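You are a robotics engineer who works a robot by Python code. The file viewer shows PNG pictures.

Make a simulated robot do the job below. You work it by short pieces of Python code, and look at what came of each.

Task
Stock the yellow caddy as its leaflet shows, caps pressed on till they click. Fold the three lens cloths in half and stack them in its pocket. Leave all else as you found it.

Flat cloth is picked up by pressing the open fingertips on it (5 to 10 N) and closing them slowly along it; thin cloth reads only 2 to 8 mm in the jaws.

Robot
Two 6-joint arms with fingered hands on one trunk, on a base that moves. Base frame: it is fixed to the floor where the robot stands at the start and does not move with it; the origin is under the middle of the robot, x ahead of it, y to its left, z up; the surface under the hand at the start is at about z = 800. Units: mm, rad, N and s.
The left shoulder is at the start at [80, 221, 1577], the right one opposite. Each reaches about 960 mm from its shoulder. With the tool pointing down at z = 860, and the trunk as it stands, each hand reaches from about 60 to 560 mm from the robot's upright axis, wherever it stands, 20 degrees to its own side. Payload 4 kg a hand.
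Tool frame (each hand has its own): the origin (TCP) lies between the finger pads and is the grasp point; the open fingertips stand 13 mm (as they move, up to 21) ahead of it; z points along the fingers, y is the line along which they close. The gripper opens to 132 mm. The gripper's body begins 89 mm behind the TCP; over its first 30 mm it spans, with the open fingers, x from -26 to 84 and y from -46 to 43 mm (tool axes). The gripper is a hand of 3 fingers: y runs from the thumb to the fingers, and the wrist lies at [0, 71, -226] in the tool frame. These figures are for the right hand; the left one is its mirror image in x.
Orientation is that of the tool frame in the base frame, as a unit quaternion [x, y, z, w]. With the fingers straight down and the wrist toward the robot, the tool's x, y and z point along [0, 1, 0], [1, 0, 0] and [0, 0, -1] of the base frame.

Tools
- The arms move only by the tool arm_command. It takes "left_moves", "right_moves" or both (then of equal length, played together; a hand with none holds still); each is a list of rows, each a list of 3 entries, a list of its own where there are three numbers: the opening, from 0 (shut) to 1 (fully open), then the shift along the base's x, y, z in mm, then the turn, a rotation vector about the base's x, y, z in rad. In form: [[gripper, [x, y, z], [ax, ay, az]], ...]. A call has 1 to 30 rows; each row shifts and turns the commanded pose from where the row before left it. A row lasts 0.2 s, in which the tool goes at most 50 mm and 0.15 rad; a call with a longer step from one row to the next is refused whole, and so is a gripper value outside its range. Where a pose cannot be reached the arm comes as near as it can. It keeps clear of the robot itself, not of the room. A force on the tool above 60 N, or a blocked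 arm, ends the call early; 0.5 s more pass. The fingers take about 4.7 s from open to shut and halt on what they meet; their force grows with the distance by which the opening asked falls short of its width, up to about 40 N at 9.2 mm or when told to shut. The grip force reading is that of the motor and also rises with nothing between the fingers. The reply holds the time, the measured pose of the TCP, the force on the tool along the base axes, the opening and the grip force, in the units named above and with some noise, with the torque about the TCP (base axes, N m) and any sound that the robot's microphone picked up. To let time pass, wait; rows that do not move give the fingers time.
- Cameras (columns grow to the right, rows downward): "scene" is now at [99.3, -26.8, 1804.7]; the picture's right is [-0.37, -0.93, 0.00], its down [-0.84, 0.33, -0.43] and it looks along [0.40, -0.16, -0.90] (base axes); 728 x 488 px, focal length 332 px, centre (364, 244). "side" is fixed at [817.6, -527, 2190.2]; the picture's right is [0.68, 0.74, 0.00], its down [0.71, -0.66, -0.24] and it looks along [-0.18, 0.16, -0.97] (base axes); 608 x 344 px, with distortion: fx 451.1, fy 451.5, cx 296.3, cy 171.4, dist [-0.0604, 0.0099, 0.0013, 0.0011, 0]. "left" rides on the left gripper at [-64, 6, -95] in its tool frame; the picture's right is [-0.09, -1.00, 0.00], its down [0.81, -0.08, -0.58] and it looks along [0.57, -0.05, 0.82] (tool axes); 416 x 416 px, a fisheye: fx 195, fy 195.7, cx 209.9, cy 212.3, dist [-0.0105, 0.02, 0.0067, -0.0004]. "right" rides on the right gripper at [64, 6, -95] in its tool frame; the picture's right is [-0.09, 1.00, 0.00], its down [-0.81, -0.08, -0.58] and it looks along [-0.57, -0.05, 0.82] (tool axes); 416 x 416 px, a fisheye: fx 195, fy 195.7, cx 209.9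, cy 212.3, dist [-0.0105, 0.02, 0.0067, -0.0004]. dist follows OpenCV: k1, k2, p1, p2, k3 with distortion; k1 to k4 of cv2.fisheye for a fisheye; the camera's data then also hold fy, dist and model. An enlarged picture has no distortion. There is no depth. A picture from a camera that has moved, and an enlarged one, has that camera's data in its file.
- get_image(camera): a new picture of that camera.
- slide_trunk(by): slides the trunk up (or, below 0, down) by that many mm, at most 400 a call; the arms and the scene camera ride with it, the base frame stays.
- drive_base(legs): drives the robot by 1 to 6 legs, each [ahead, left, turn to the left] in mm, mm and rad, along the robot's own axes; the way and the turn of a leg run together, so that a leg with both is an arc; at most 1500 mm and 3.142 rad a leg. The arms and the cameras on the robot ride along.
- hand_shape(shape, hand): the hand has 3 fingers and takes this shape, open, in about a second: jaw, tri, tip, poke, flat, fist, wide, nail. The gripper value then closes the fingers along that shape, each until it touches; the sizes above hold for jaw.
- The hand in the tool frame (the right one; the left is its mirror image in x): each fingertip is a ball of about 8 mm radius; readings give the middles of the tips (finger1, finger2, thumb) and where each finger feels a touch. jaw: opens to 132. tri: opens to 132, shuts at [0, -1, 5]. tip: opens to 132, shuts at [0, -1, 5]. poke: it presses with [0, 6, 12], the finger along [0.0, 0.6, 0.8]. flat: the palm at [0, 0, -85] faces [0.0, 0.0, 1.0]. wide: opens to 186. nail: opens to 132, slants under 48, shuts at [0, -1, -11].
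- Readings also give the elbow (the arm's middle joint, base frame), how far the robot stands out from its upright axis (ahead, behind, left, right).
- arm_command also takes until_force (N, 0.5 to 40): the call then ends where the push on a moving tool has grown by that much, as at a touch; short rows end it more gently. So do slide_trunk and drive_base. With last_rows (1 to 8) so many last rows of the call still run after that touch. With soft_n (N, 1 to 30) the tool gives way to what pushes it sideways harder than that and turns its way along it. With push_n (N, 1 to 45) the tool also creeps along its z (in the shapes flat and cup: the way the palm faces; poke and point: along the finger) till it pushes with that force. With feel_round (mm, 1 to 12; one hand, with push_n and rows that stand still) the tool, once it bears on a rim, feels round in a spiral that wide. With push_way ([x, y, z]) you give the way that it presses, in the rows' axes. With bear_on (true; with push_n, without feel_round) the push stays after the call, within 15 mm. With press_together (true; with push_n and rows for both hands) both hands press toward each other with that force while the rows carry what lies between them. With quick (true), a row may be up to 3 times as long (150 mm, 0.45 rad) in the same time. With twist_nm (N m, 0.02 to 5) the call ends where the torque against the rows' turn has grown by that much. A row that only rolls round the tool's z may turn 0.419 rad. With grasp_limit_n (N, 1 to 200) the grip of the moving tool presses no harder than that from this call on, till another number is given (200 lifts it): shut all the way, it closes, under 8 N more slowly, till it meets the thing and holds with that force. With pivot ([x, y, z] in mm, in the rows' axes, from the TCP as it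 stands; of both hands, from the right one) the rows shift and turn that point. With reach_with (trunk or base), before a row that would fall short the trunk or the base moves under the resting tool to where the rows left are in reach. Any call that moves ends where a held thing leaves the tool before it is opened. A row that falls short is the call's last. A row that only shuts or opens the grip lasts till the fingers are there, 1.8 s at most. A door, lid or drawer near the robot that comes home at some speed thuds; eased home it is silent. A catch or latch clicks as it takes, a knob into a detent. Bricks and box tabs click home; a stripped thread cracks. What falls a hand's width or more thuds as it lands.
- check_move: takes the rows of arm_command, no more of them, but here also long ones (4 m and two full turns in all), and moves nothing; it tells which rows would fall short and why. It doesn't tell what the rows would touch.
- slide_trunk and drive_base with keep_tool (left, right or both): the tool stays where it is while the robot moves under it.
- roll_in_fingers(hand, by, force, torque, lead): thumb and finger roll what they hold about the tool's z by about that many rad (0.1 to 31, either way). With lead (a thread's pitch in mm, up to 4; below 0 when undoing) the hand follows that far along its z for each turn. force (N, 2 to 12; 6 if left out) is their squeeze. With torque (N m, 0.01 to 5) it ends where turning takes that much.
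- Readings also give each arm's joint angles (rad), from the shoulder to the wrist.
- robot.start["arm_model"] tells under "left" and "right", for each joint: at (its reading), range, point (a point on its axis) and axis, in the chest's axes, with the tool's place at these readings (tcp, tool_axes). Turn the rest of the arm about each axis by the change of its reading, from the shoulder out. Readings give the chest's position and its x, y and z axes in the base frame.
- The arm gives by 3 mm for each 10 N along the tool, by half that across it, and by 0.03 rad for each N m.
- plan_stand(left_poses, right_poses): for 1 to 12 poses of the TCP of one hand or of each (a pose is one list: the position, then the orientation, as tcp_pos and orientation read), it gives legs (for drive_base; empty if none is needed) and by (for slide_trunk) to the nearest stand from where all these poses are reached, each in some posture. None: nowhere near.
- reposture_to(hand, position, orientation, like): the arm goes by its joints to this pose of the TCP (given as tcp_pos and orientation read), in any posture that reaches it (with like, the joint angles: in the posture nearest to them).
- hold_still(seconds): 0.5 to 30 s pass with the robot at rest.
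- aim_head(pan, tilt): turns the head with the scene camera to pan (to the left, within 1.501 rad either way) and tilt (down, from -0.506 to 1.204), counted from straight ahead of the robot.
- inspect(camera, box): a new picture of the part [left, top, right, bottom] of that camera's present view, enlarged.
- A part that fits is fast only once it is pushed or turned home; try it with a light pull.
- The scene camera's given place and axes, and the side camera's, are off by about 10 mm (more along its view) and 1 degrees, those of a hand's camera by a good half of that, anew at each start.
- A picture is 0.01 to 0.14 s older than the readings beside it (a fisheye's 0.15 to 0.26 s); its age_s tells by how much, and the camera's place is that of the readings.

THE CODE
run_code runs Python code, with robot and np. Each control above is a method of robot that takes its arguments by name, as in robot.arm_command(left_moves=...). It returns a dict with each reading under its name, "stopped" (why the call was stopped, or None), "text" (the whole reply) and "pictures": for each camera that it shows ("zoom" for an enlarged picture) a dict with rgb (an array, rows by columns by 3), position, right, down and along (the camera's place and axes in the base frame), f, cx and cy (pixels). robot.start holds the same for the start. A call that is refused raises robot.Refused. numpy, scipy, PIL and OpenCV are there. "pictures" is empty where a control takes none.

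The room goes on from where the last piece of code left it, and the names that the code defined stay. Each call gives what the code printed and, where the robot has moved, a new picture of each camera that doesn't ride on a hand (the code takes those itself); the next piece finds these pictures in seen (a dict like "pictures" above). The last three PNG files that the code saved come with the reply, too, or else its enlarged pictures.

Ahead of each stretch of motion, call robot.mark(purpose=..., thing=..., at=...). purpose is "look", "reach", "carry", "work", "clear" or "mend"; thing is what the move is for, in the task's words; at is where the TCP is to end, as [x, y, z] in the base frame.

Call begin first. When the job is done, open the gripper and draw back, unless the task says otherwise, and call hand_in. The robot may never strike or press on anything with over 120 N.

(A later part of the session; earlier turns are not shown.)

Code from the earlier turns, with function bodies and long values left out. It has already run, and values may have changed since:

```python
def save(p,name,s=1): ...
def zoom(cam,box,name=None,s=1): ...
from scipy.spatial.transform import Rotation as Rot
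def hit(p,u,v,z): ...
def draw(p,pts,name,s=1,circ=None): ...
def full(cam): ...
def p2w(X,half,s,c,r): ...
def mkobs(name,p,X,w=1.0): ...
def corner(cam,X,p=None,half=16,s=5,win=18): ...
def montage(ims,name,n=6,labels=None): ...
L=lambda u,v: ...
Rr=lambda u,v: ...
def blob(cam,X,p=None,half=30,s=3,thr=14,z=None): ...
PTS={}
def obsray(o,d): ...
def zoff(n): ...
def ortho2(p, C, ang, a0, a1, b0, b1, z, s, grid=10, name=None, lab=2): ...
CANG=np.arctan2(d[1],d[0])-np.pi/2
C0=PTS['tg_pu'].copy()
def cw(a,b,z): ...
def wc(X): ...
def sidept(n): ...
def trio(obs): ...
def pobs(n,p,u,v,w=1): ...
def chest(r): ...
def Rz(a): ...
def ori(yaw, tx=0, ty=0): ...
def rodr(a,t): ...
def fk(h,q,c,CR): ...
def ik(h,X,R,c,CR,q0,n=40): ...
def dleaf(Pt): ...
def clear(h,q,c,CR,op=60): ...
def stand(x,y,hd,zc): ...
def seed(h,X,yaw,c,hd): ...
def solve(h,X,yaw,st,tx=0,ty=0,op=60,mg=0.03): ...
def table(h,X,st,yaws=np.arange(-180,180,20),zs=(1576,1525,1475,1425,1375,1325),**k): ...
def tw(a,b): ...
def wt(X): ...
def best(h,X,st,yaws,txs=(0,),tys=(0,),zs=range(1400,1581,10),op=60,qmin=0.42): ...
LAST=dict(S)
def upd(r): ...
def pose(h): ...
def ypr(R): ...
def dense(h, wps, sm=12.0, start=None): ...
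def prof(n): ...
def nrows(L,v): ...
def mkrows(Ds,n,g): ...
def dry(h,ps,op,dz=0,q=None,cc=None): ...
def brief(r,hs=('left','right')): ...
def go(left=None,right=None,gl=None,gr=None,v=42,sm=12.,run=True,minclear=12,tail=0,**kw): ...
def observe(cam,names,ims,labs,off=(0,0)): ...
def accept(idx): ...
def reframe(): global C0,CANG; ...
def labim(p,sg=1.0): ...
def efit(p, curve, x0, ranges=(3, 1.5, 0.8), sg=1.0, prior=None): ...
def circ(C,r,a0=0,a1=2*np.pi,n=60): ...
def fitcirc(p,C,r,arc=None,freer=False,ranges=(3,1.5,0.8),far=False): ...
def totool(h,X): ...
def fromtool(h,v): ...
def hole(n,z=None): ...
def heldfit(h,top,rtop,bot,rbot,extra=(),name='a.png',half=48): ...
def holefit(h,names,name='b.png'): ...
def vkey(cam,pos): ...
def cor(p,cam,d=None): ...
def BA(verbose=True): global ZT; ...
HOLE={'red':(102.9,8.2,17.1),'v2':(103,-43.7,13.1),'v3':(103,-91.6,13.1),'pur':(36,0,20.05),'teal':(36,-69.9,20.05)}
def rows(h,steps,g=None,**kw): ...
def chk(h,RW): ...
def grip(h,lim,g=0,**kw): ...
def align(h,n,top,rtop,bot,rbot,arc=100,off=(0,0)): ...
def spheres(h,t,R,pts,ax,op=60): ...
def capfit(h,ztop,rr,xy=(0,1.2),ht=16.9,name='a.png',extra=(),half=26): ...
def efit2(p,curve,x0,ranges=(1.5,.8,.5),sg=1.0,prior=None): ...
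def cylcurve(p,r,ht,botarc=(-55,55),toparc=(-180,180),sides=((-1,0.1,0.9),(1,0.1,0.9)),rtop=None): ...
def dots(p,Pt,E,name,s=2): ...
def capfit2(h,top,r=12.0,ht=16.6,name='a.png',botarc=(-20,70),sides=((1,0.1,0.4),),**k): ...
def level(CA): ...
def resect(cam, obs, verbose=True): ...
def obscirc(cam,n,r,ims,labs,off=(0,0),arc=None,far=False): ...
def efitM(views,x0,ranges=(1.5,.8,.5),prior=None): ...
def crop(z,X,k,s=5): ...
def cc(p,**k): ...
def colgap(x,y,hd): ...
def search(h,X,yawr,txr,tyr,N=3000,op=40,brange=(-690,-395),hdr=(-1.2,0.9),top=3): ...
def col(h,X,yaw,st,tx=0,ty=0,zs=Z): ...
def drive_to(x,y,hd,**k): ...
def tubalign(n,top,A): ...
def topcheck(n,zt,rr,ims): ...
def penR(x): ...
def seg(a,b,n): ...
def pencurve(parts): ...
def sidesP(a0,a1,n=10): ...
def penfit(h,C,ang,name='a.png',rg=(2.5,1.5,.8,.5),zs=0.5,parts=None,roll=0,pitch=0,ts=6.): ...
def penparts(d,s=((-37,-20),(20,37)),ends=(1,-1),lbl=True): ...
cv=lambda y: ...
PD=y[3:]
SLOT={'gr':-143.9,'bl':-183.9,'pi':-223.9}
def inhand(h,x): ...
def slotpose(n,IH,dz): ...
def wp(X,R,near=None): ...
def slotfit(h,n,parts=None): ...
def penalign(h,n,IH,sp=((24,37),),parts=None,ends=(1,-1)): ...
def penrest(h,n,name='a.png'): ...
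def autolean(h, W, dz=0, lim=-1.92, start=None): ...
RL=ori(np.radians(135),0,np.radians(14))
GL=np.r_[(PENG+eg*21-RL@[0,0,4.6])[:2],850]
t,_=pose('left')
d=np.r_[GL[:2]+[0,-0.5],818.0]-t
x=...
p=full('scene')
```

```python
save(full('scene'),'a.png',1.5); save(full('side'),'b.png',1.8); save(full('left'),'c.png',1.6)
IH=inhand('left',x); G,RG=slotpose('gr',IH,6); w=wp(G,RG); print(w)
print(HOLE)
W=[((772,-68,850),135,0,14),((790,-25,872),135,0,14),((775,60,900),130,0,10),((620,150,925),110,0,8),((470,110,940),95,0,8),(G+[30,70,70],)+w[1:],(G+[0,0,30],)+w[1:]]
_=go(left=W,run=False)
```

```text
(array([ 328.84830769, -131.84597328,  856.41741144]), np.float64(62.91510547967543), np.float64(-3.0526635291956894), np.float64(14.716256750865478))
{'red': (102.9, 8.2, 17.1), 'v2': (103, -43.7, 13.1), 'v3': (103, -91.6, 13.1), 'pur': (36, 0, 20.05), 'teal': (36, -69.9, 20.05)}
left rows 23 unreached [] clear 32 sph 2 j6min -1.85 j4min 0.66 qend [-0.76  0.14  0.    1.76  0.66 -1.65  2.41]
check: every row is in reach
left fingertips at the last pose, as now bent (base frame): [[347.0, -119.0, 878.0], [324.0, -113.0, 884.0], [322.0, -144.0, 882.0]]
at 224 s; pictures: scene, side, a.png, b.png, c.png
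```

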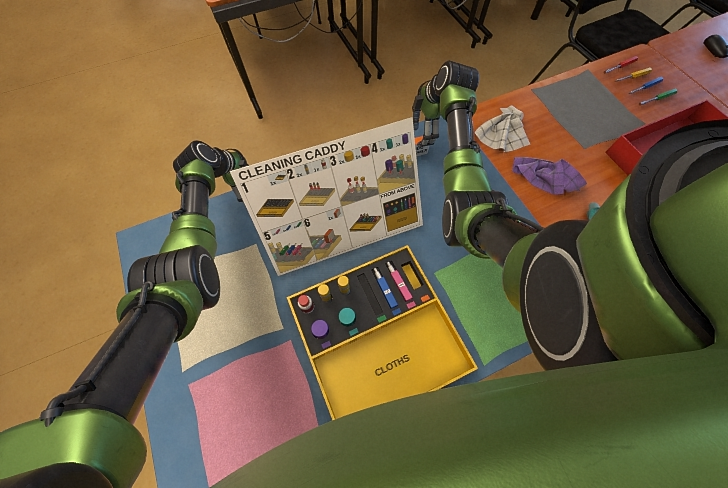

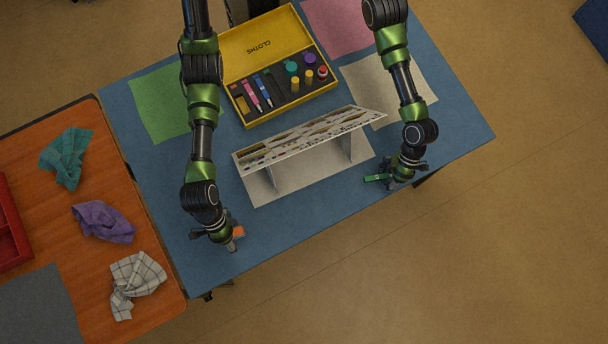

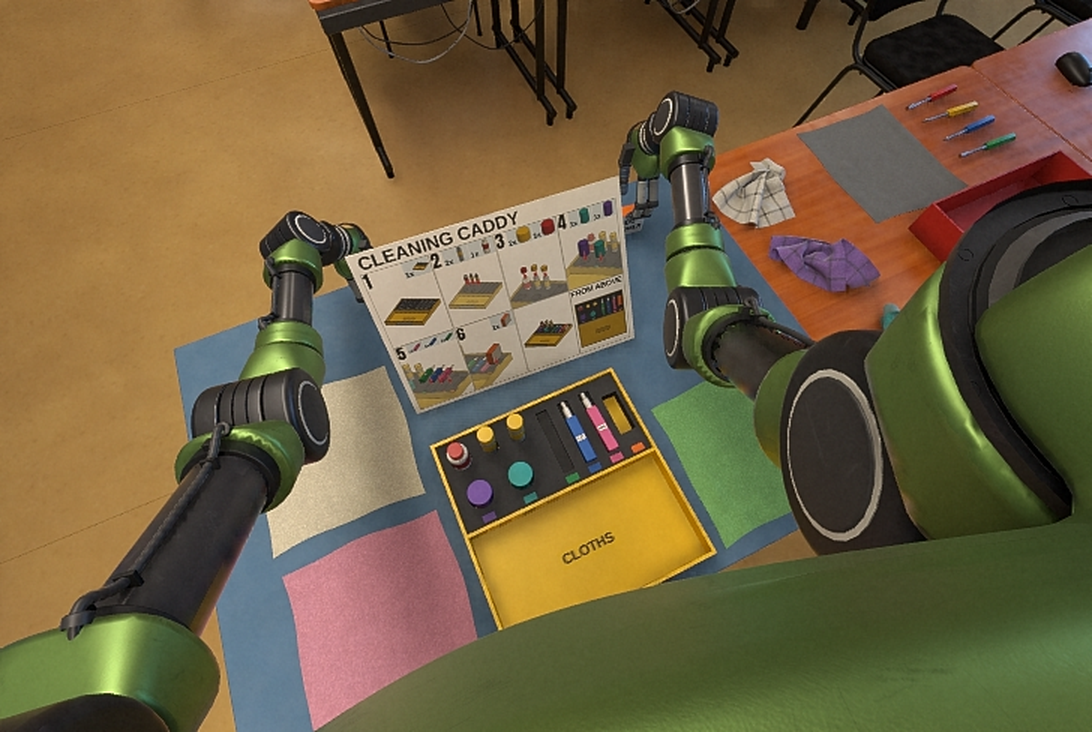

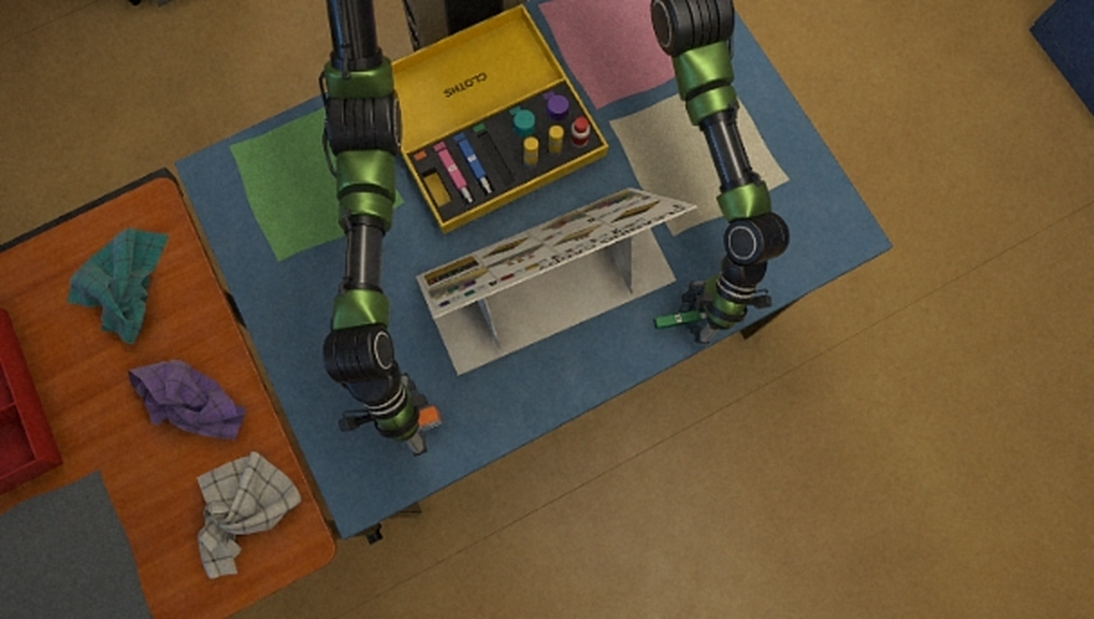

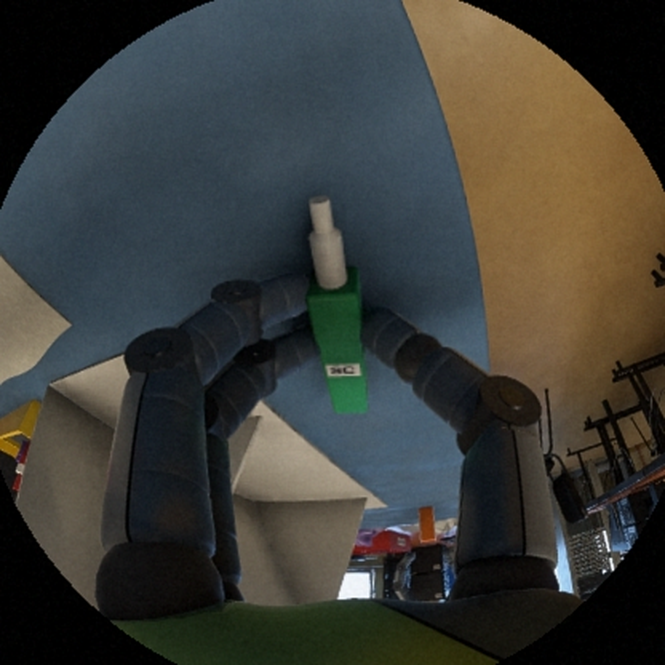

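```python
robot.mark(purpose='carry',thing='green pen',at=[float(v) for v in G])
r=go(left=[((769.5,-74,845),135,0,14),((780,-45,866),135,0,14)],v=25,tail=2,sm=8)
t,R=pose('left'); Rp=R@IH[1]; an=np.arctan2(Rp[1,0],Rp[0,0])
x=penfit('left',t+R@IH[0],np.degrees(an),roll=-3,ts=2)
save(full('left'),'b.png',1.6); print(r['left_fingertips'], r.get('left_touch'))
```

```text
left rows 4 unreached [] clear 30 sph 2 j6min -1.0 j4min 0.67 qend [-0.06  0.68  0.    0.86  0.53 -1.    2.66]
check: every row is in reach
left fingertips at the last pose, as now bent (base frame): [[774.0, -25.0, 857.0], [761.0, -45.0, 863.0], [789.0, -56.0, 862.0]]
left [780.  -44.8 866.4] ypr [135.3   0.2  13.9] F [0.2, -0.4, -0.5] T [0.03, 0.01, -0.01] w 13.6 gf 7.5 q [-0.06, 0.66, 0.0, 0.91, 0.52, -1.02, 2.68]
t 225.4 chest [65.6, 79.6, 1400.3] base [59.3, 80.4, -0.312] ['left_mean force: [0.16, -0.22, -0.4]', 'left_touch: [[-13.3, 13.3, 4.9], [10.2, 8.4, 4.9], [1.7, -8.2, 4.4]]', 'right_mean force: [0.39, -0.81, 0.22]', "left joints allow a turn about the tool's z of: [0.698, -0.175]"]
pen [766.4 -61.6 867.5] yaw/roll/pitch [56.9 -1.5 -1.2] tool [21.1 -2.1  4.1] 0.064
[[-11.8, 19.0, 6.0], [12.2, 13.8, 5.6], [-0.2, -15.0, 3.4]] [[-13.3, 13.3, 4.9], [10.2, 8.4, 4.9], [1.7, -8.2, 4.4]]
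at 225 s; pictures: scene, side, a.png, b.png
```

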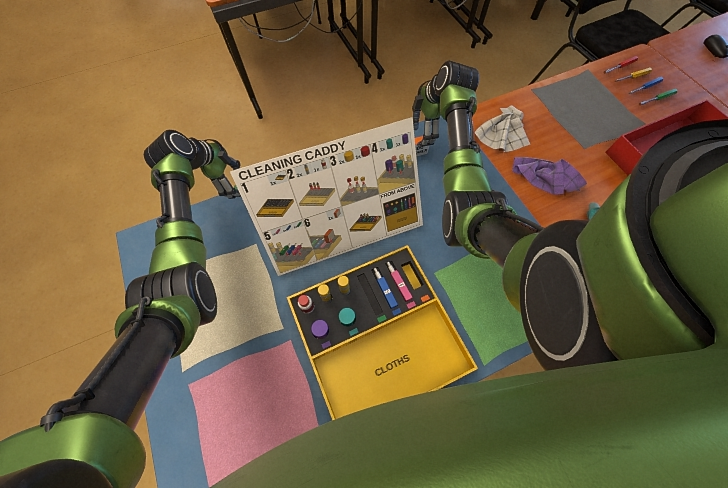

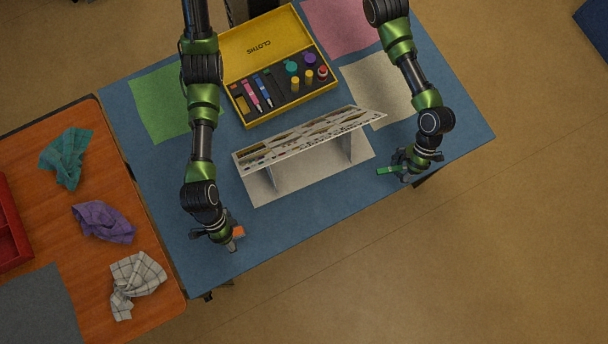

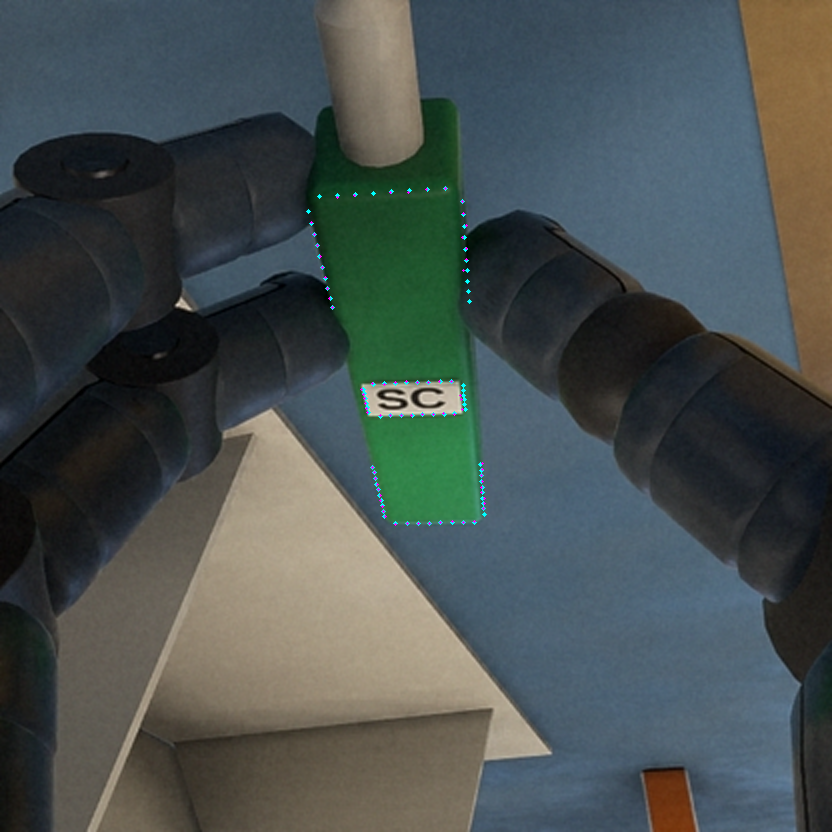

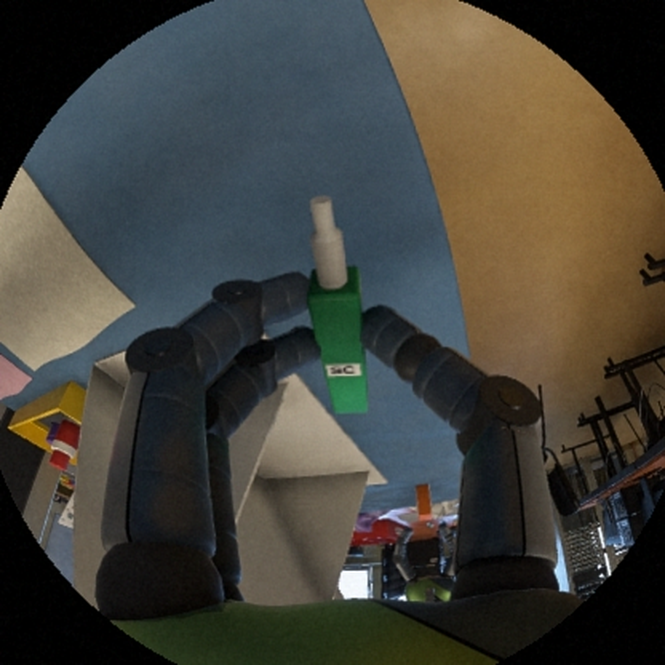

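```python
p=full('left'); t,R=pose('left')
def raydir(p,u,v):
    X=hit(p,u,v,p['position'][2]-50); d=X-p['position']; return d/np.linalg.norm(d)
def hitplane(p,u,v,X0,n):
    d=raydir(p,u,v); return p['position']+d*((X0-p['position'])@n)/(d@n)
for nm,(u,v),xx in [('f1 big',(158,345),-22),('f1 big outer',(125,352),-22),('f1 mid',(233,290),-21),('f1 mid outer',(212,293),-21),('f2 mid',(255,347),3),('th big',(512,397),-10),('th big outer',(541,405),-10),('th mid',(415,357),-9)]:
    X=hitplane(p,u/1.6,v/1.6,t+R[:,0]*xx,R[:,0]); print(nm,totool('left',X).round(1))
IH=inhand('left',x); G,RG=slotpose('gr',IH,-7); print(wp(G,RG), wc(G))
```

```text
f1 big [-22.   45.2 -43.4]
f1 big outer [-22.   52.4 -47. ]
f1 mid [-21.   35.7 -13.4]
f1 mid outer [-21.   41.5 -15.9]
f2 mid [ 3.  31.4 -8.1]
th big [-10.  -43.8 -40.6]
th big outer [-10.  -52.8 -43.9]
th mid [ -9.  -18.5 -23.6]
(array([ 328.1039663 , -131.06181427,  841.94661321]), np.float64(63.100032901105116), np.float64(-1.0189396213365858), np.float64(15.377055436758365)) [  75.04806069 -146.09613969  841.94661321]
at 225 s; pictures: none, as the robot has not moved
```

```python
FING={'f1':[(-12,19,6),(-12,35.7,-13.4),(-12,45.2,-43.4),(-12,36,-89)],'f2':[(12,19.5,6),(12,36,-13.4),(12,45.2,-43.4),(12,36,-89)],'th':[(0,-20,4),(0,-36.5,-14.5),(0,-46,-43.4),(0,-37,-89)]}
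def fpts(F=FING):
    out={}
    for k,v in F.items():
        v=np.array(v,float); out[k]=np.vstack([np.linspace(v[i],v[i+1],8) for i in range(3)])
    return out
FP=fpts()
draw(p,[np.array([fromtool('left',q) for q in v]) for v in FING.values()],'a.png',2)
def slotpose2(n,IH,dz,roll,pitch,db=0,da=0):
    Rp=Rz(CANG)@Rot.from_euler('xy',[roll,pitch],degrees=True).as_matrix(); R=Rp@IH[1].T
    ctr=cw(53.6+da,SLOT[n]+db,C0[2]-0.5+9+dz); X=ctr+Rp@[0,0,9]; return X-R@IH[0],R,ctr,Rp
def gaps(G,R):
    o={}
    P=np.vstack(list(FP.values())); Q=np.array([wc(G+R@q) for q in P])
    dr=np.hypot(Q[:,0]-103,Q[:,1]+91.6)-13.3; dz=Q[:,2]-894.5
    o['vial']=(np.where(dz>0,np.hypot(np.maximum(dr,0),dz),dr)-8.7).min()
    o['blue']=(np.hypot(np.maximum(abs(Q[:,1]+183.9)-9,0),np.maximum(Q[:,2]-842.5,0))-8.5).min()
    o['foam']=(Q[:,2]-8-832.6).min()
    return {k:round(float(v),1) for k,v in o.items()}
for roll in (0,6,9,12,15):
    for pitch in (0,-5,-9):
        for dz in (-1,2):
            G,R,c,Rp=slotpose2('gr',IH,dz,roll,pitch)
            tail=min((c+Rp@[-38,s*9,-9])[2] for s in(1,-1))-832.6; nose=min((c+Rp@[38,s*9,-9])[2] for s in(1,-1))-832.6
            print(roll,pitch,dz,gaps(G,R),'tail',round(tail,1),'nose',round(nose,1),np.round(wp(G,R)[1:],1))
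```

```text
0 0 -1 {'vial': -6.0, 'blue': -0.8, 'foam': -1.3} tail -1.0 nose -1.0 [63.1 -1.  15.4]
0 0 2 {'vial': -6.0, 'blue': 1.2, 'foam': 1.7} tail 2.0 nose 2.0 [63.1 -1.  15.4]
0 -5 -1 {'vial': -6.4, 'blue': 0.2, 'foam': 1.8} tail -4.3 nose 2.4 [63.2 -2.  10.5]
0 -5 2 {'vial': -6.4, 'blue': 2.3, 'foam': 4.8} tail -1.3 nose 5.4 [63.2 -2.  10.5]
0 -9 -1 {'vial': -5.8, 'blue': 0.9, 'foam': 4.2} tail -6.8 nose 5.1 [63.4 -2.8  6.6]
0 -9 2 {'vial': -4.7, 'blue': 3.1, 'foam': 7.2} tail -3.8 nose 8.1 [63.4 -2.8  6.6]
6 0 -1 {'vial': -1.0, 'blue': -3.4, 'foam': 0.2} tail -1.9 nose -1.9 [63.  -6.9 16.6]
6 0 2 {'vial': -1.0, 'blue': -1.0, 'foam': 3.2} tail 1.1 nose 1.1 [63.  -6.9 16.6]
6 -5 -1 {'vial': -1.3, 'blue': -2.3, 'foam': 2.3} tail -5.2 nose 1.5 [63.7 -7.9 11.6]
6 -5 2 {'vial': -0.7, 'blue': 0.1, 'foam': 5.3} tail -2.2 nose 4.5 [63.7 -7.9 11.6]
6 -9 -1 {'vial': -0.0, 'blue': -1.4, 'foam': 3.4} tail -7.7 nose 4.2 [64.2 -8.6  7.7]
6 -9 2 {'vial': 0.4, 'blue': 0.9, 'foam': 6.4} tail -4.7 nose 7.2 [64.2 -8.6  7.7]
9 0 -1 {'vial': 1.6, 'blue': -4.4, 'foam': -0.3} tail -2.3 nose -2.3 [62.9 -9.8 17.2]
9 0 2 {'vial': 1.7, 'blue': -2.4, 'foam': 2.7} tail 0.7 nose 0.7 [62.9 -9.8 17.2]
9 -5 -1 {'vial': 1.7, 'blue': -3.5, 'foam': 1.2} tail -5.6 nose 1.1 [ 63.8 -10.8  12.2]
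9 -5 2 {'vial': 1.8, 'blue': -1.1, 'foam': 4.2} tail -2.6 nose 4.1 [ 63.8 -10.8  12.2]
9 -9 -1 {'vial': 2.5, 'blue': -2.7, 'foam': 2.3} tail -8.1 nose 3.8 [ 64.6 -11.5   8.2]
9 -9 2 {'vial': 2.9, 'blue': -0.1, 'foam': 5.3} tail -5.1 nose 6.8 [ 64.6 -11.5   8.2]
12 0 -1 {'vial': 4.3, 'blue': -6.0, 'foam': -1.4} tail -2.7 nose -2.7 [ 62.8 -12.7  17.8]
12 0 2 {'vial': 4.3, 'blue': -3.6, 'foam': 1.6} tail 0.3 nose 0.3 [ 62.8 -12.7  17.8]
12 -5 -1 {'vial': 4.3, 'blue': -4.6, 'foam': 0.0} tail -5.9 nose 0.7 [ 64.  -13.7  12.7]
12 -5 2 {'vial': 4.6, 'blue': -2.4, 'foam': 3.0} tail -2.9 nose 3.7 [ 64.  -13.7  12.7]
12 -9 -1 {'vial': 5.2, 'blue': -3.9, 'foam': 1.2} tail -8.5 nose 3.4 [ 64.9 -14.4   8.7]
12 -9 2 {'vial': 5.3, 'blue': -1.5, 'foam': 4.2} tail -5.5 nose 6.4 [ 64.9 -14.4   8.7]
15 0 -1 {'vial': 6.6, 'blue': -7.6, 'foam': -2.5} tail -3.0 nose -3.0 [ 62.6 -15.6  18.4]
15 0 2 {'vial': 6.6, 'blue': -4.6, 'foam': 0.5} tail -0.0 nose -0.0 [ 62.6 -15.6  18.4]
15 -5 -1 {'vial': 6.9, 'blue': -6.1, 'foam': -1.1} tail -6.3 nose 0.3 [ 64.1 -16.6  13.3]
15 -5 2 {'vial': 6.9, 'blue': -3.6, 'foam': 1.9} tail -3.3 nose 3.3 [ 64.1 -16.6  13.3]
15 -9 -1 {'vial': 7.6, 'blue': -5.0, 'foam': 0.1} tail -8.8 nose 3.1 [ 65.3 -17.4   9.2]
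15 -9 2 {'vial': 7.7, 'blue': -2.7, 'foam': 3.1} tail -5.8 nose 6.1 [ 65.3 -17.4   9.2]
at 225 s; pictures: a.png
```

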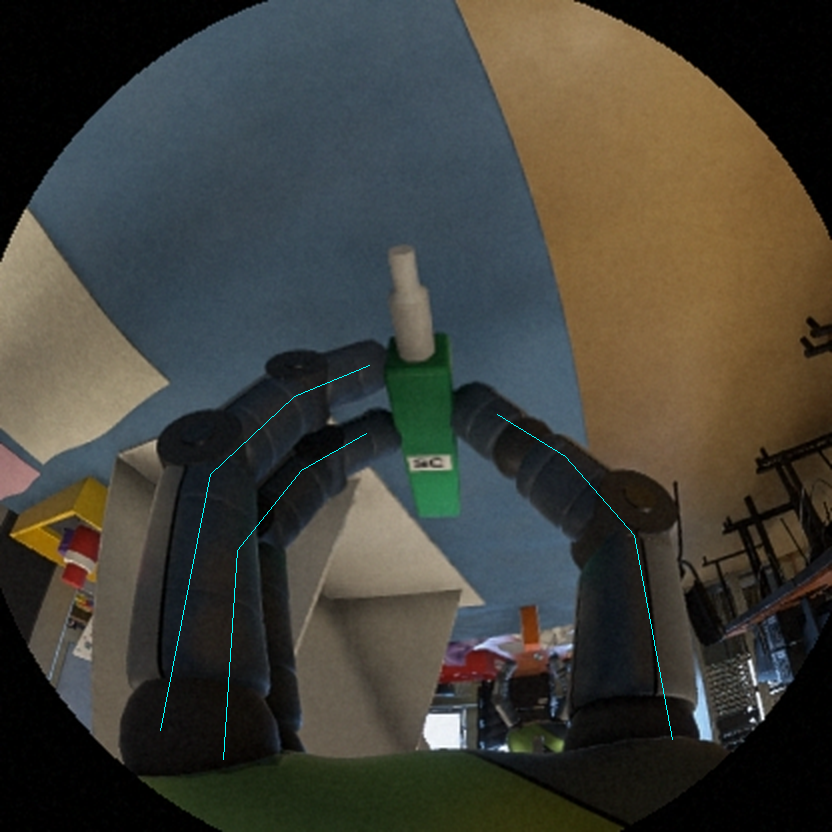

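```python
G,RG,c,Rp=slotpose2('gr',IH,3.5,9,-9,db=-1); w=wp(G,RG); print(w,gaps(G,RG))
ea=np.array([np.cos(CANG),np.sin(CANG),0]); eb=np.array([-np.sin(CANG),np.cos(CANG),0]); ez=np.array([0,0,1.])
W=[((785,-10,878),135,0,13),((770,65,905),128,0,10),((620,150,935),110,0,8),((470,100,950),92,-4,8),(G+ez*92+eb*40,)+w[1:],(G+ez*62-eb*4,)+w[1:],(G+ez*14-eb*1,)+w[1:]]
RW=go(left=W,run=False)
Dd=dense('left',W,12.)[0]
print([ (wc(d[:3]).round(0).tolist(),gaps(d[:3],ori(*d[3:]))['vial']) for d in Dd[-260::20]])
```

```text
(array([ 326.24751034, -132.75323955,  855.28287388]), np.float64(64.59862412843141), np.float64(-11.531143785990185), np.float64(8.187072214517002)) {'vial': 4.0, 'blue': 0.3, 'foam': 6.8}
left rows 22 unreached [] clear 67 sph 2 j6min -1.9 j4min 0.91 qend [-0.87  0.13  0.    1.75  0.45 -1.61  2.44]
check: every row is in reach
left fingertips at the last pose, as now bent (base frame): [[345.0, -121.0, 865.0], [321.0, -115.0, 869.0], [319.0, -146.0, 862.0]]
[([126.0, 41.0, 949.0], 99.4), ([119.0, 22.0, 949.0], 83.1), ([112.0, 3.0, 949.0], 68.6), ([106.0, -16.0, 948.0], 55.2), ([99.0, -35.0, 948.0], 44.1), ([93.0, -54.0, 948.0], 38.4), ([86.0, -73.0, 948.0], 37.5), ([80.0, -91.0, 947.0], 40.3), ([75.0, -110.0, 944.0], 37.0), ([74.0, -127.0, 935.0], 28.9), ([74.0, -142.0, 923.0], 24.8), ([74.0, -150.0, 908.0], 22.1), ([74.0, -150.0, 888.0], 12.6)]
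at 225 s; pictures: scene, side
```

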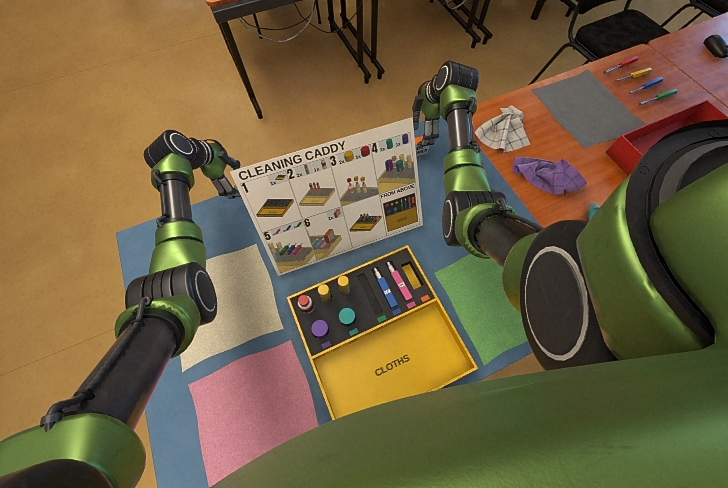

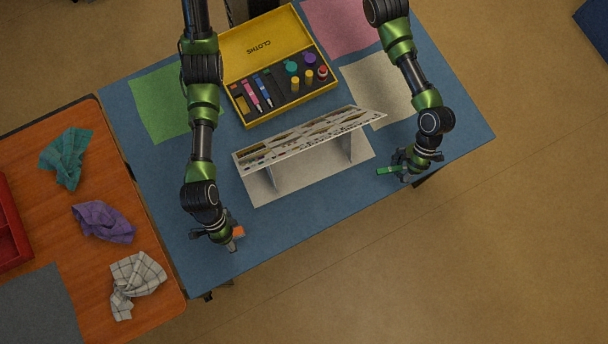

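```python
robot.mark(purpose='carry',thing='green pen',at=[float(v) for v in G])
r=go(left=W,v=38,tail=2)
d,x=penalign('left','gr',IH,sp=((-37,-10),))
save(full('left'),'c.png',1.8)
```

```text
left rows 24 unreached [] clear 66 sph 2 j6min -1.9 j4min 0.9 qend [-0.87  0.13  0.    1.75  0.45 -1.61  2.44]
check: every row is in reach
left fingertips at the last pose, as now bent (base frame): [[345.0, -121.0, 865.0], [321.0, -115.0, 869.0], [319.0, -146.0, 862.0]]
left [ 325.4 -133.7  869.1] ypr [ 63.8 -11.5   8.6] F [0.8, 0.1, 0.4] T [-0.06, 0.09, 0.03] w 13.6 gf 7.7 q [-0.87, 0.13, 0.0, 1.76, 0.45, -1.62, 2.45]
t 230.7 chest [64.0, 79.3, 1400.3] base [59.3, 80.4, -0.312] ['left_mean force: [0.9, 0.0, 0.15]', 'left_touch: [[-13.0, 13.2, 5.2], [10.0, 8.1, 4.8], [0.6, -7.4, 5.0]]', 'right_mean force: [0.41, -0.78, 0.17]', "left joints allow a turn about the tool's z of: [0.698, -0.524]"]
pen [ 303.5 -127.   866.9] yaw/roll/pitch [-14.5   7.4  -8.2] tool [22.1 -4.   4.8] 0.042
slot off [ 0.2 -0.1] 0.07 shift [  1.6   2.  -16.8] turn -0.7
at 231 s; pictures: scene, side, b.png, a.png, c.png
```

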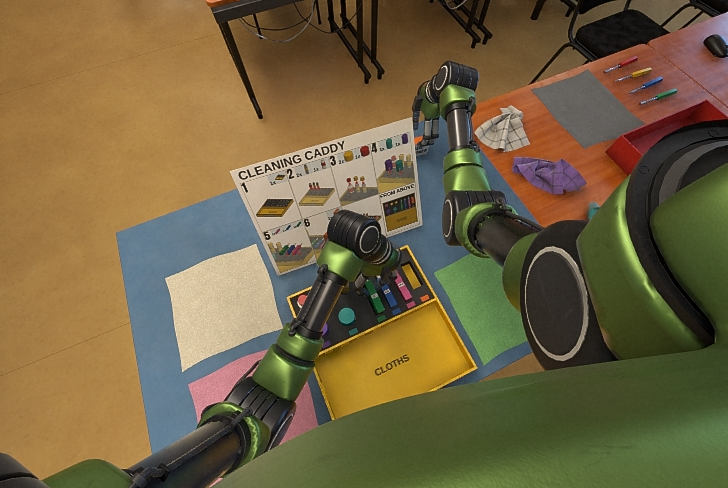

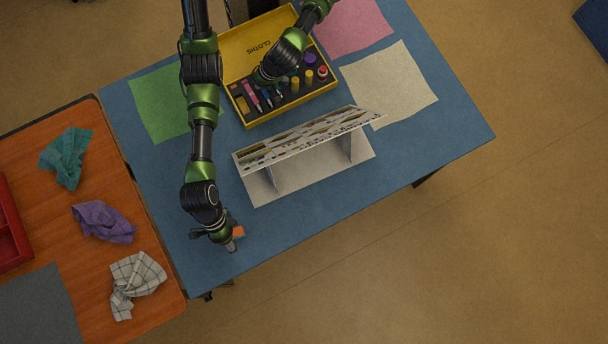

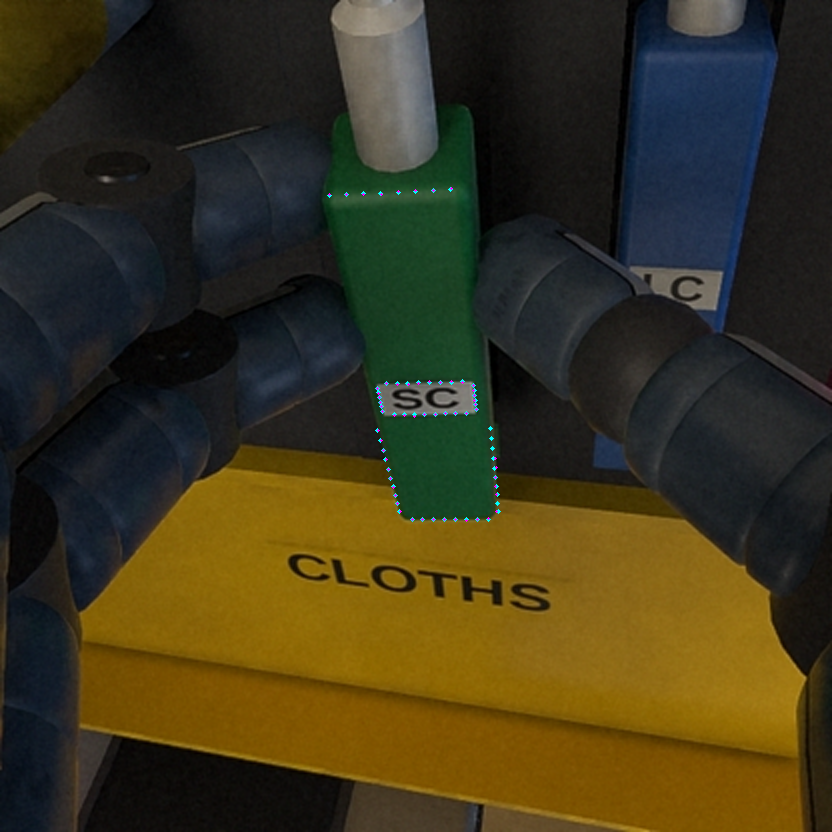

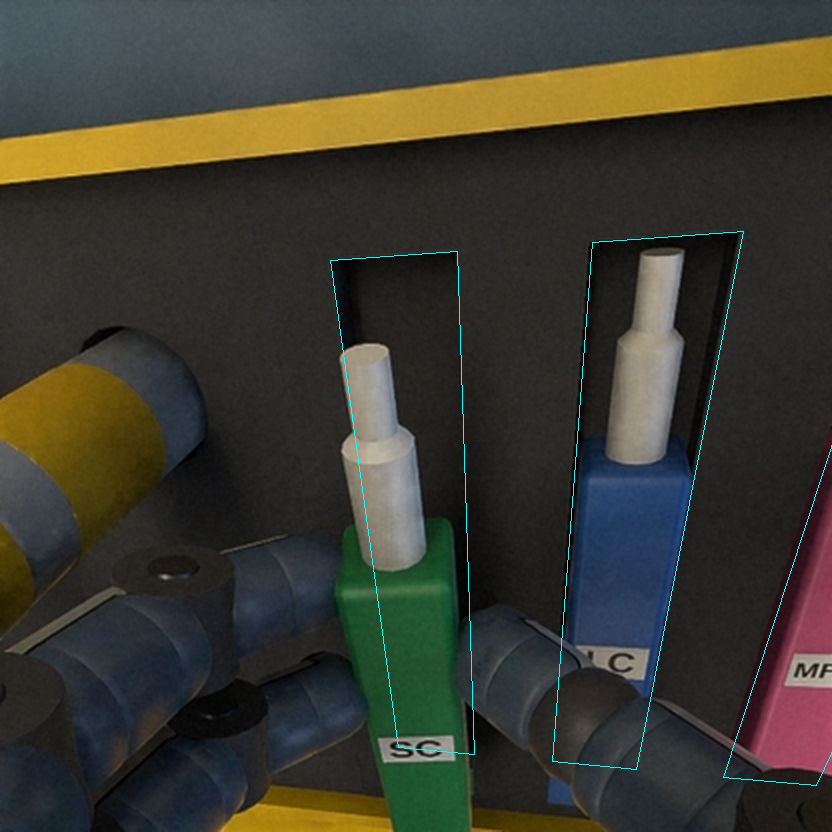

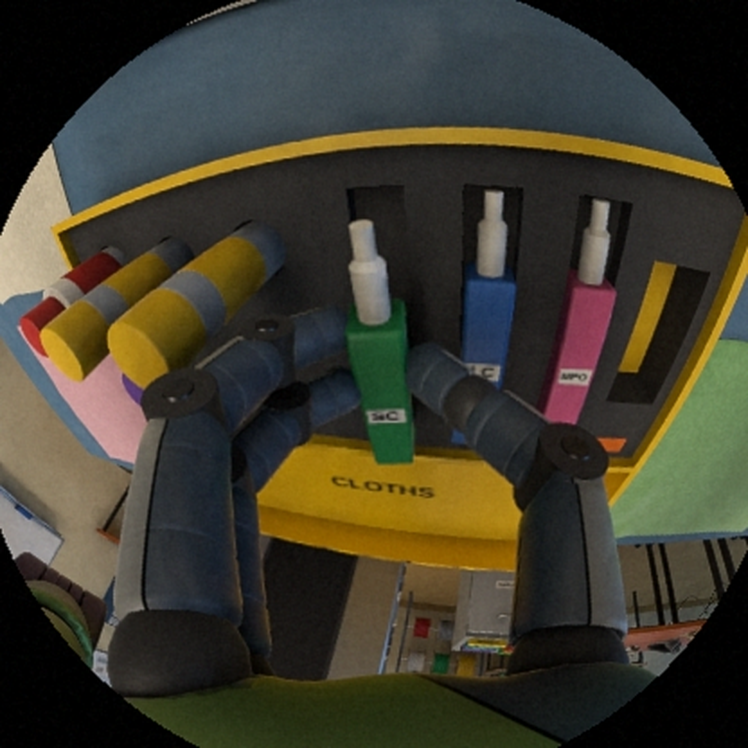

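```python
print(LAST['left_fingertips'])
IH=inhand('left',x); G,RG,c,Rp=slotpose2('gr',IH,2.5,8,-9,db=-0.7,da=-1.5); t,R=pose('left'); print(wp(G,RG),gaps(G,RG),(G-t).round(1))
dv=G-t; rv=Rot.from_matrix(RG@R.T).as_rotvec()
r=rows('left',[(dv[0],dv[1],-4,*rv),(0,0,-4),(0,0,-3),(0,0,dv[2]+11),(0,0,0),(0,0,0)],until_force=3)
t,R=pose('left'); Rp=R@IH[1]
x=penfit('left',t+R@IH[0],np.degrees(CANG),parts=penparts(PD,s=((-37,-10),),ends=(1,-1)),roll=8,pitch=-9,ts=3,name='b.png'); print(wc(x[:3]+penR(x)@[0,0,-9]).round(1))
save(full('left'),'c.png',1.8)
```

```text
[[-11.8, 19.0, 6.0], [12.2, 13.8, 5.6], [-0.2, -15.0, 3.4]]
(array([ 326.49562978, -131.20646986,  855.45620713]), np.float64(63.76225910702342), np.float64(-12.128204637873436), np.float64(7.858771052494193)) {'vial': 3.3, 'blue': 1.4, 'foam': 6.8} [  1.1   2.5 -13.6]
left [ 326.5 -131.5  856. ] ypr [ 63.7 -12.1   7.7] F [2.0, 0.2, 1.0] T [-0.05, 0.16, 0.02] w 13.6 gf 8.0 q [-0.88, 0.12, 0.0, 1.73, 0.43, -1.58, 2.43]
t 232.1 chest [64.1, 79.4, 1400.3] base [59.3, 80.4, -0.312] ['left_mean force: [1.59, 0.13, 0.78]', 'left_touch: [[-13.3, 13.4, 5.4], [9.8, 7.5, 4.8], [0.8, -7.8, 4.4]]', 'right_mean force: [0.44, -0.8, 0.19]', "left joints allow a turn about the tool's z of: [0.698, -0.524]"]
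pen [ 304.  -124.4  853.4] yaw/roll/pitch [-14.8   9.3  -6.5] tool [22.9 -4.   4.9] 0.071
[  51.  -144.5  844.6]
at 232 s; pictures: scene, side, b.png, c.png
```

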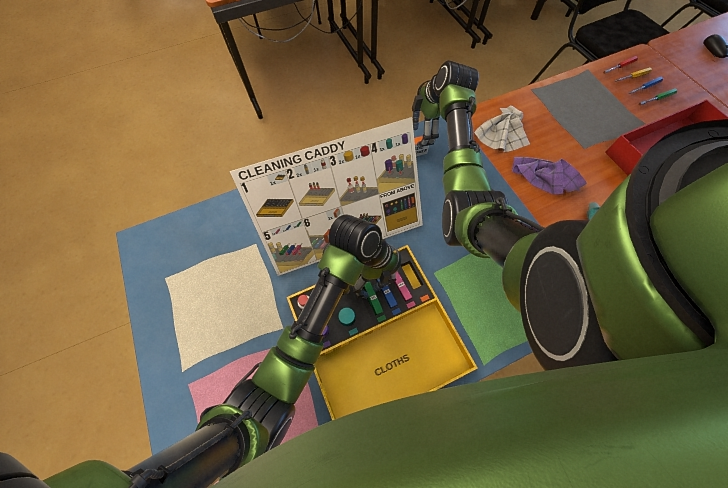

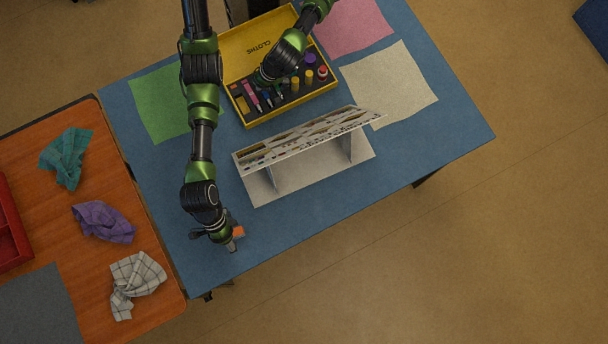

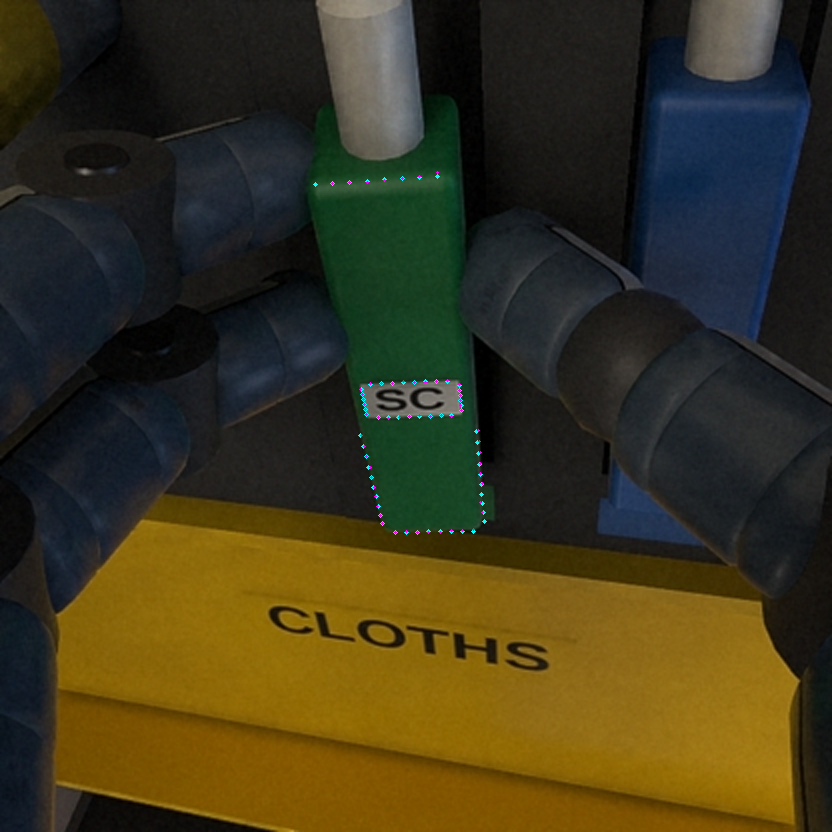

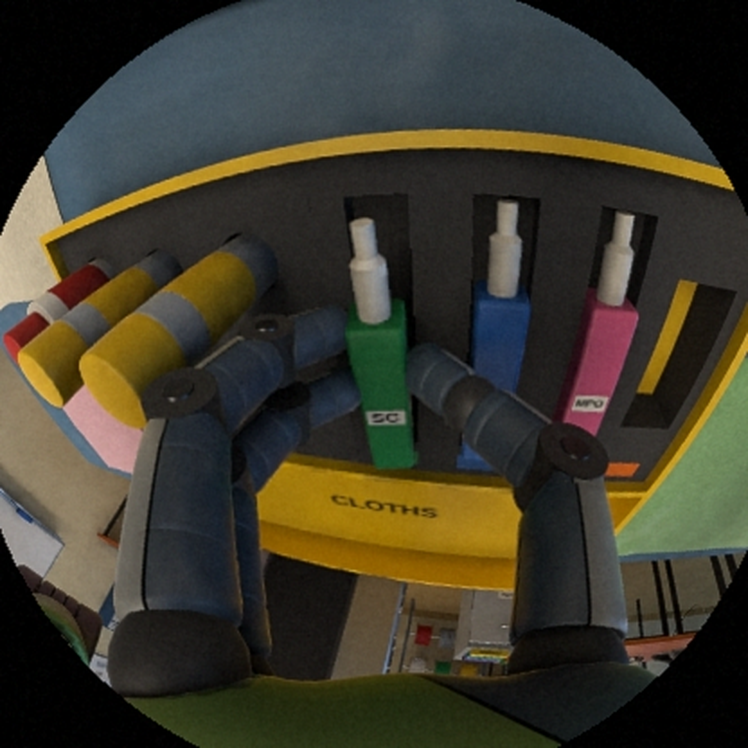

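```python
IH=inhand('left',x); G,RG,c,Rp=slotpose2('gr',IH,2.0,6.5,-7,db=-1.2,da=-0.8); t,R=pose('left'); print(wp(G,RG),gaps(G,RG),(G-t).round(1))
dv=G-t; rv=Rot.from_matrix(RG@R.T).as_rotvec()
r=rows('left',[(*dv,*rv),(0,0,0),(0,0,0)],until_force=3)
robot.mark(purpose='clear',thing='green pen',at=[float(v) for v in G])
r=rows('left',[(0,0,0)]*3,g=0.18); print(r['left_fingertips'])
penrest('left','gr'); save(full('left'),'c.png',1.8)
```

```text
(array([ 328.07088077, -132.05935408,  855.30455325]), np.float64(63.5682494988564), np.float64(-9.496919634724572), np.float64(6.591798436487297)) {'vial': 1.4, 'blue': 1.6, 'foam': 7.5} [ 1.6 -0.6 -0.7]
left [ 329.  -132.   854.4] ypr [63.8 -9.5  6.6] F [0.7, 0.0, 0.0] T [-0.03, 0.09, 0.01] w 13.6 gf 7.8 q [-0.86, 0.09, 0.0, 1.76, 0.46, -1.55, 2.4]
t 233.7 chest [63.9, 79.4, 1400.3] base [59.3, 80.4, -0.312] ['left_mean force: [0.63, 0.07, 0.21]', 'left_touch: [[-12.9, 14.0, 5.0], [9.8, 7.4, 4.7], [1.0, -7.8, 5.2]]', 'right_mean force: [0.4, -0.78, 0.18]', "left joints allow a turn about the tool's z of: [0.873, -0.524]"]
left [ 329.2 -131.8  854.1] ypr [63.8 -9.5  6.6] F [0.6, 0.2, 0.3] T [-0.07, 0.09, 0.01] w 22.6 gf 0.0 q [-0.86, 0.09, 0.0, 1.76, 0.46, -1.55, 2.4]
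t 235.0 chest [63.9, 79.4, 1400.3] base [59.3, 80.4, -0.312] ['left_mean force: [0.68, 0.0, 0.26]', 'right_mean force: [0.4, -0.78, 0.17]', "left joints allow a turn about the tool's z of: [0.873, -0.524]"]
[[-11.7, 20.9, 6.9], [12.3, 18.6, 5.7], [-0.7, -20.7, 3.8]]
pen [ 309.4 -123.9  843.4] yaw/roll/pitch [-15.8  -0.2   3.1] tool [20.  -3.5 12.7] 0.069
in caddy [  55.1 -144.2  843.4] -0.5
at 235 s; pictures: scene, side, a.png, c.png
```

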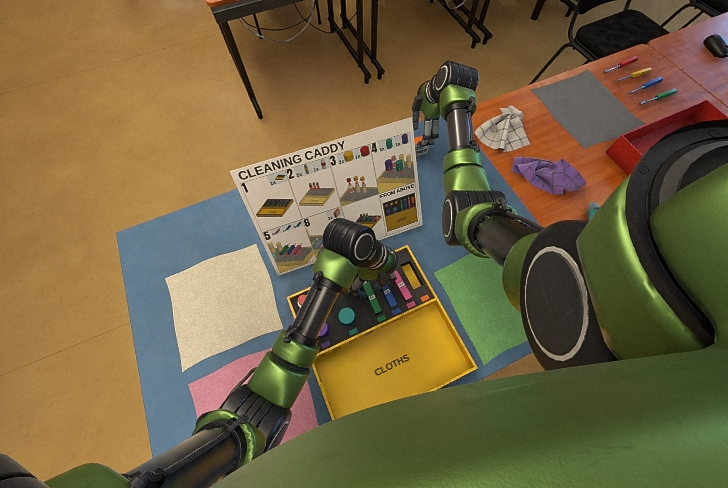

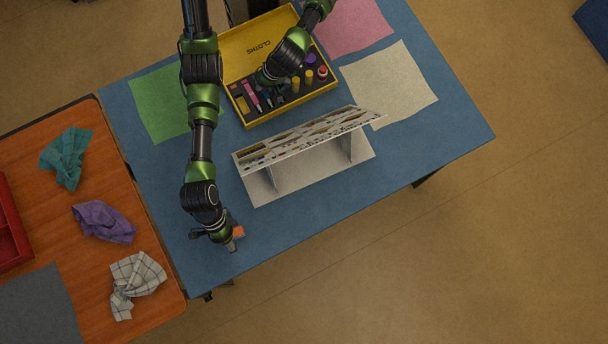

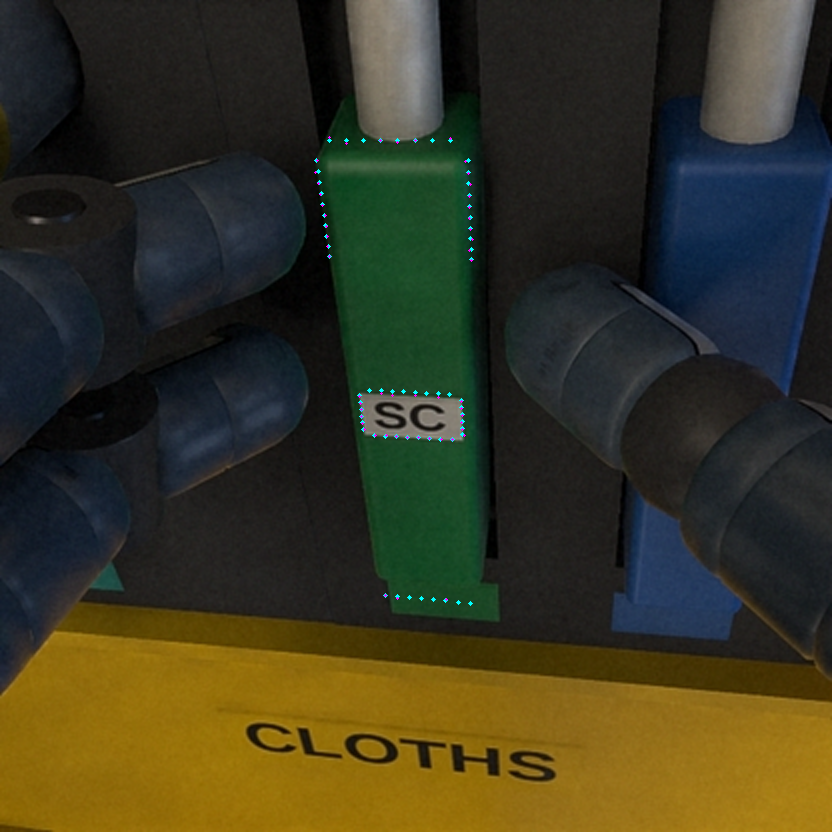

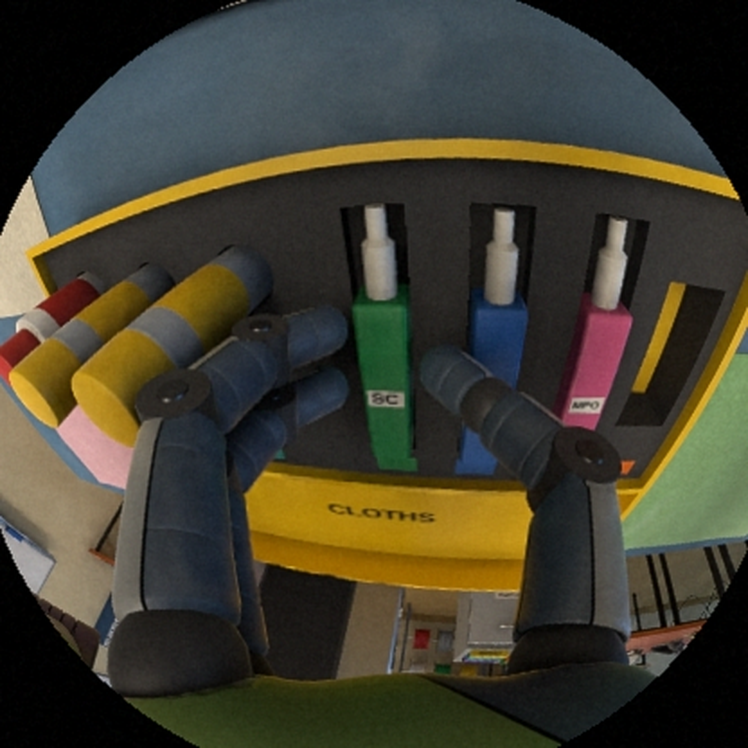

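```python
print([ (j['range']) for j in robot.start['arm_model']['left']['joints']] if 'joints' in robot.start['arm_model']['left'] else robot.start['arm_model']['left'].keys())
for k,v in PTS.items(): print(k,np.round(wt(v),0))
p=full('scene'); z=zoom('scene',[300,175,430,265]); save(z,'a.png'); 
save(full('right'),'b.png',1.8)
```

```text
dict_keys(['at', 'range', 'point', 'axis', 'slides', 'tcp', 'tool_axes'])
c1 [ 561. -100.]
c2 [ 556. -349.]
c3 [ 303. -341.]
c4 [308. -92.]
p1 [276. -98.]
p2 [ 271. -348.]
p3 [  18. -340.]
p4 [ 24. -90.]
g1 [ 271. -749.]
g2 [ 268. -998.]
l2 [ 601. -806.]
rc [ 632. -231.]
yc1 [ 312. -927.]
tg_pu [ 218. -423.]
tg_te [ 217. -493.]
tg_gr [ 217. -567.]
tg_bl [ 217. -607.]
tg_pi [ 217. -647.]
tg_or [ 217. -686.]
vA [ 335. -774.]
yc2 [  429. -1044.]
rb [ 692. -759.]
h_red [ 321. -415.]
h_v3 [ 320. -515.]
vB [  693. -1045.]
pur [ 549. -904.]
teal [ 694. -575.]
g3 [  21. -740.]
g4 [  17. -991.]
top_red [ 321. -417.]
top_v2 [ 321. -467.]
top_v3 [ 321. -515.]
h_pur [ 254. -423.]
h_teal [ 254. -493.]
at 235 s; pictures: a.png, b.png
```

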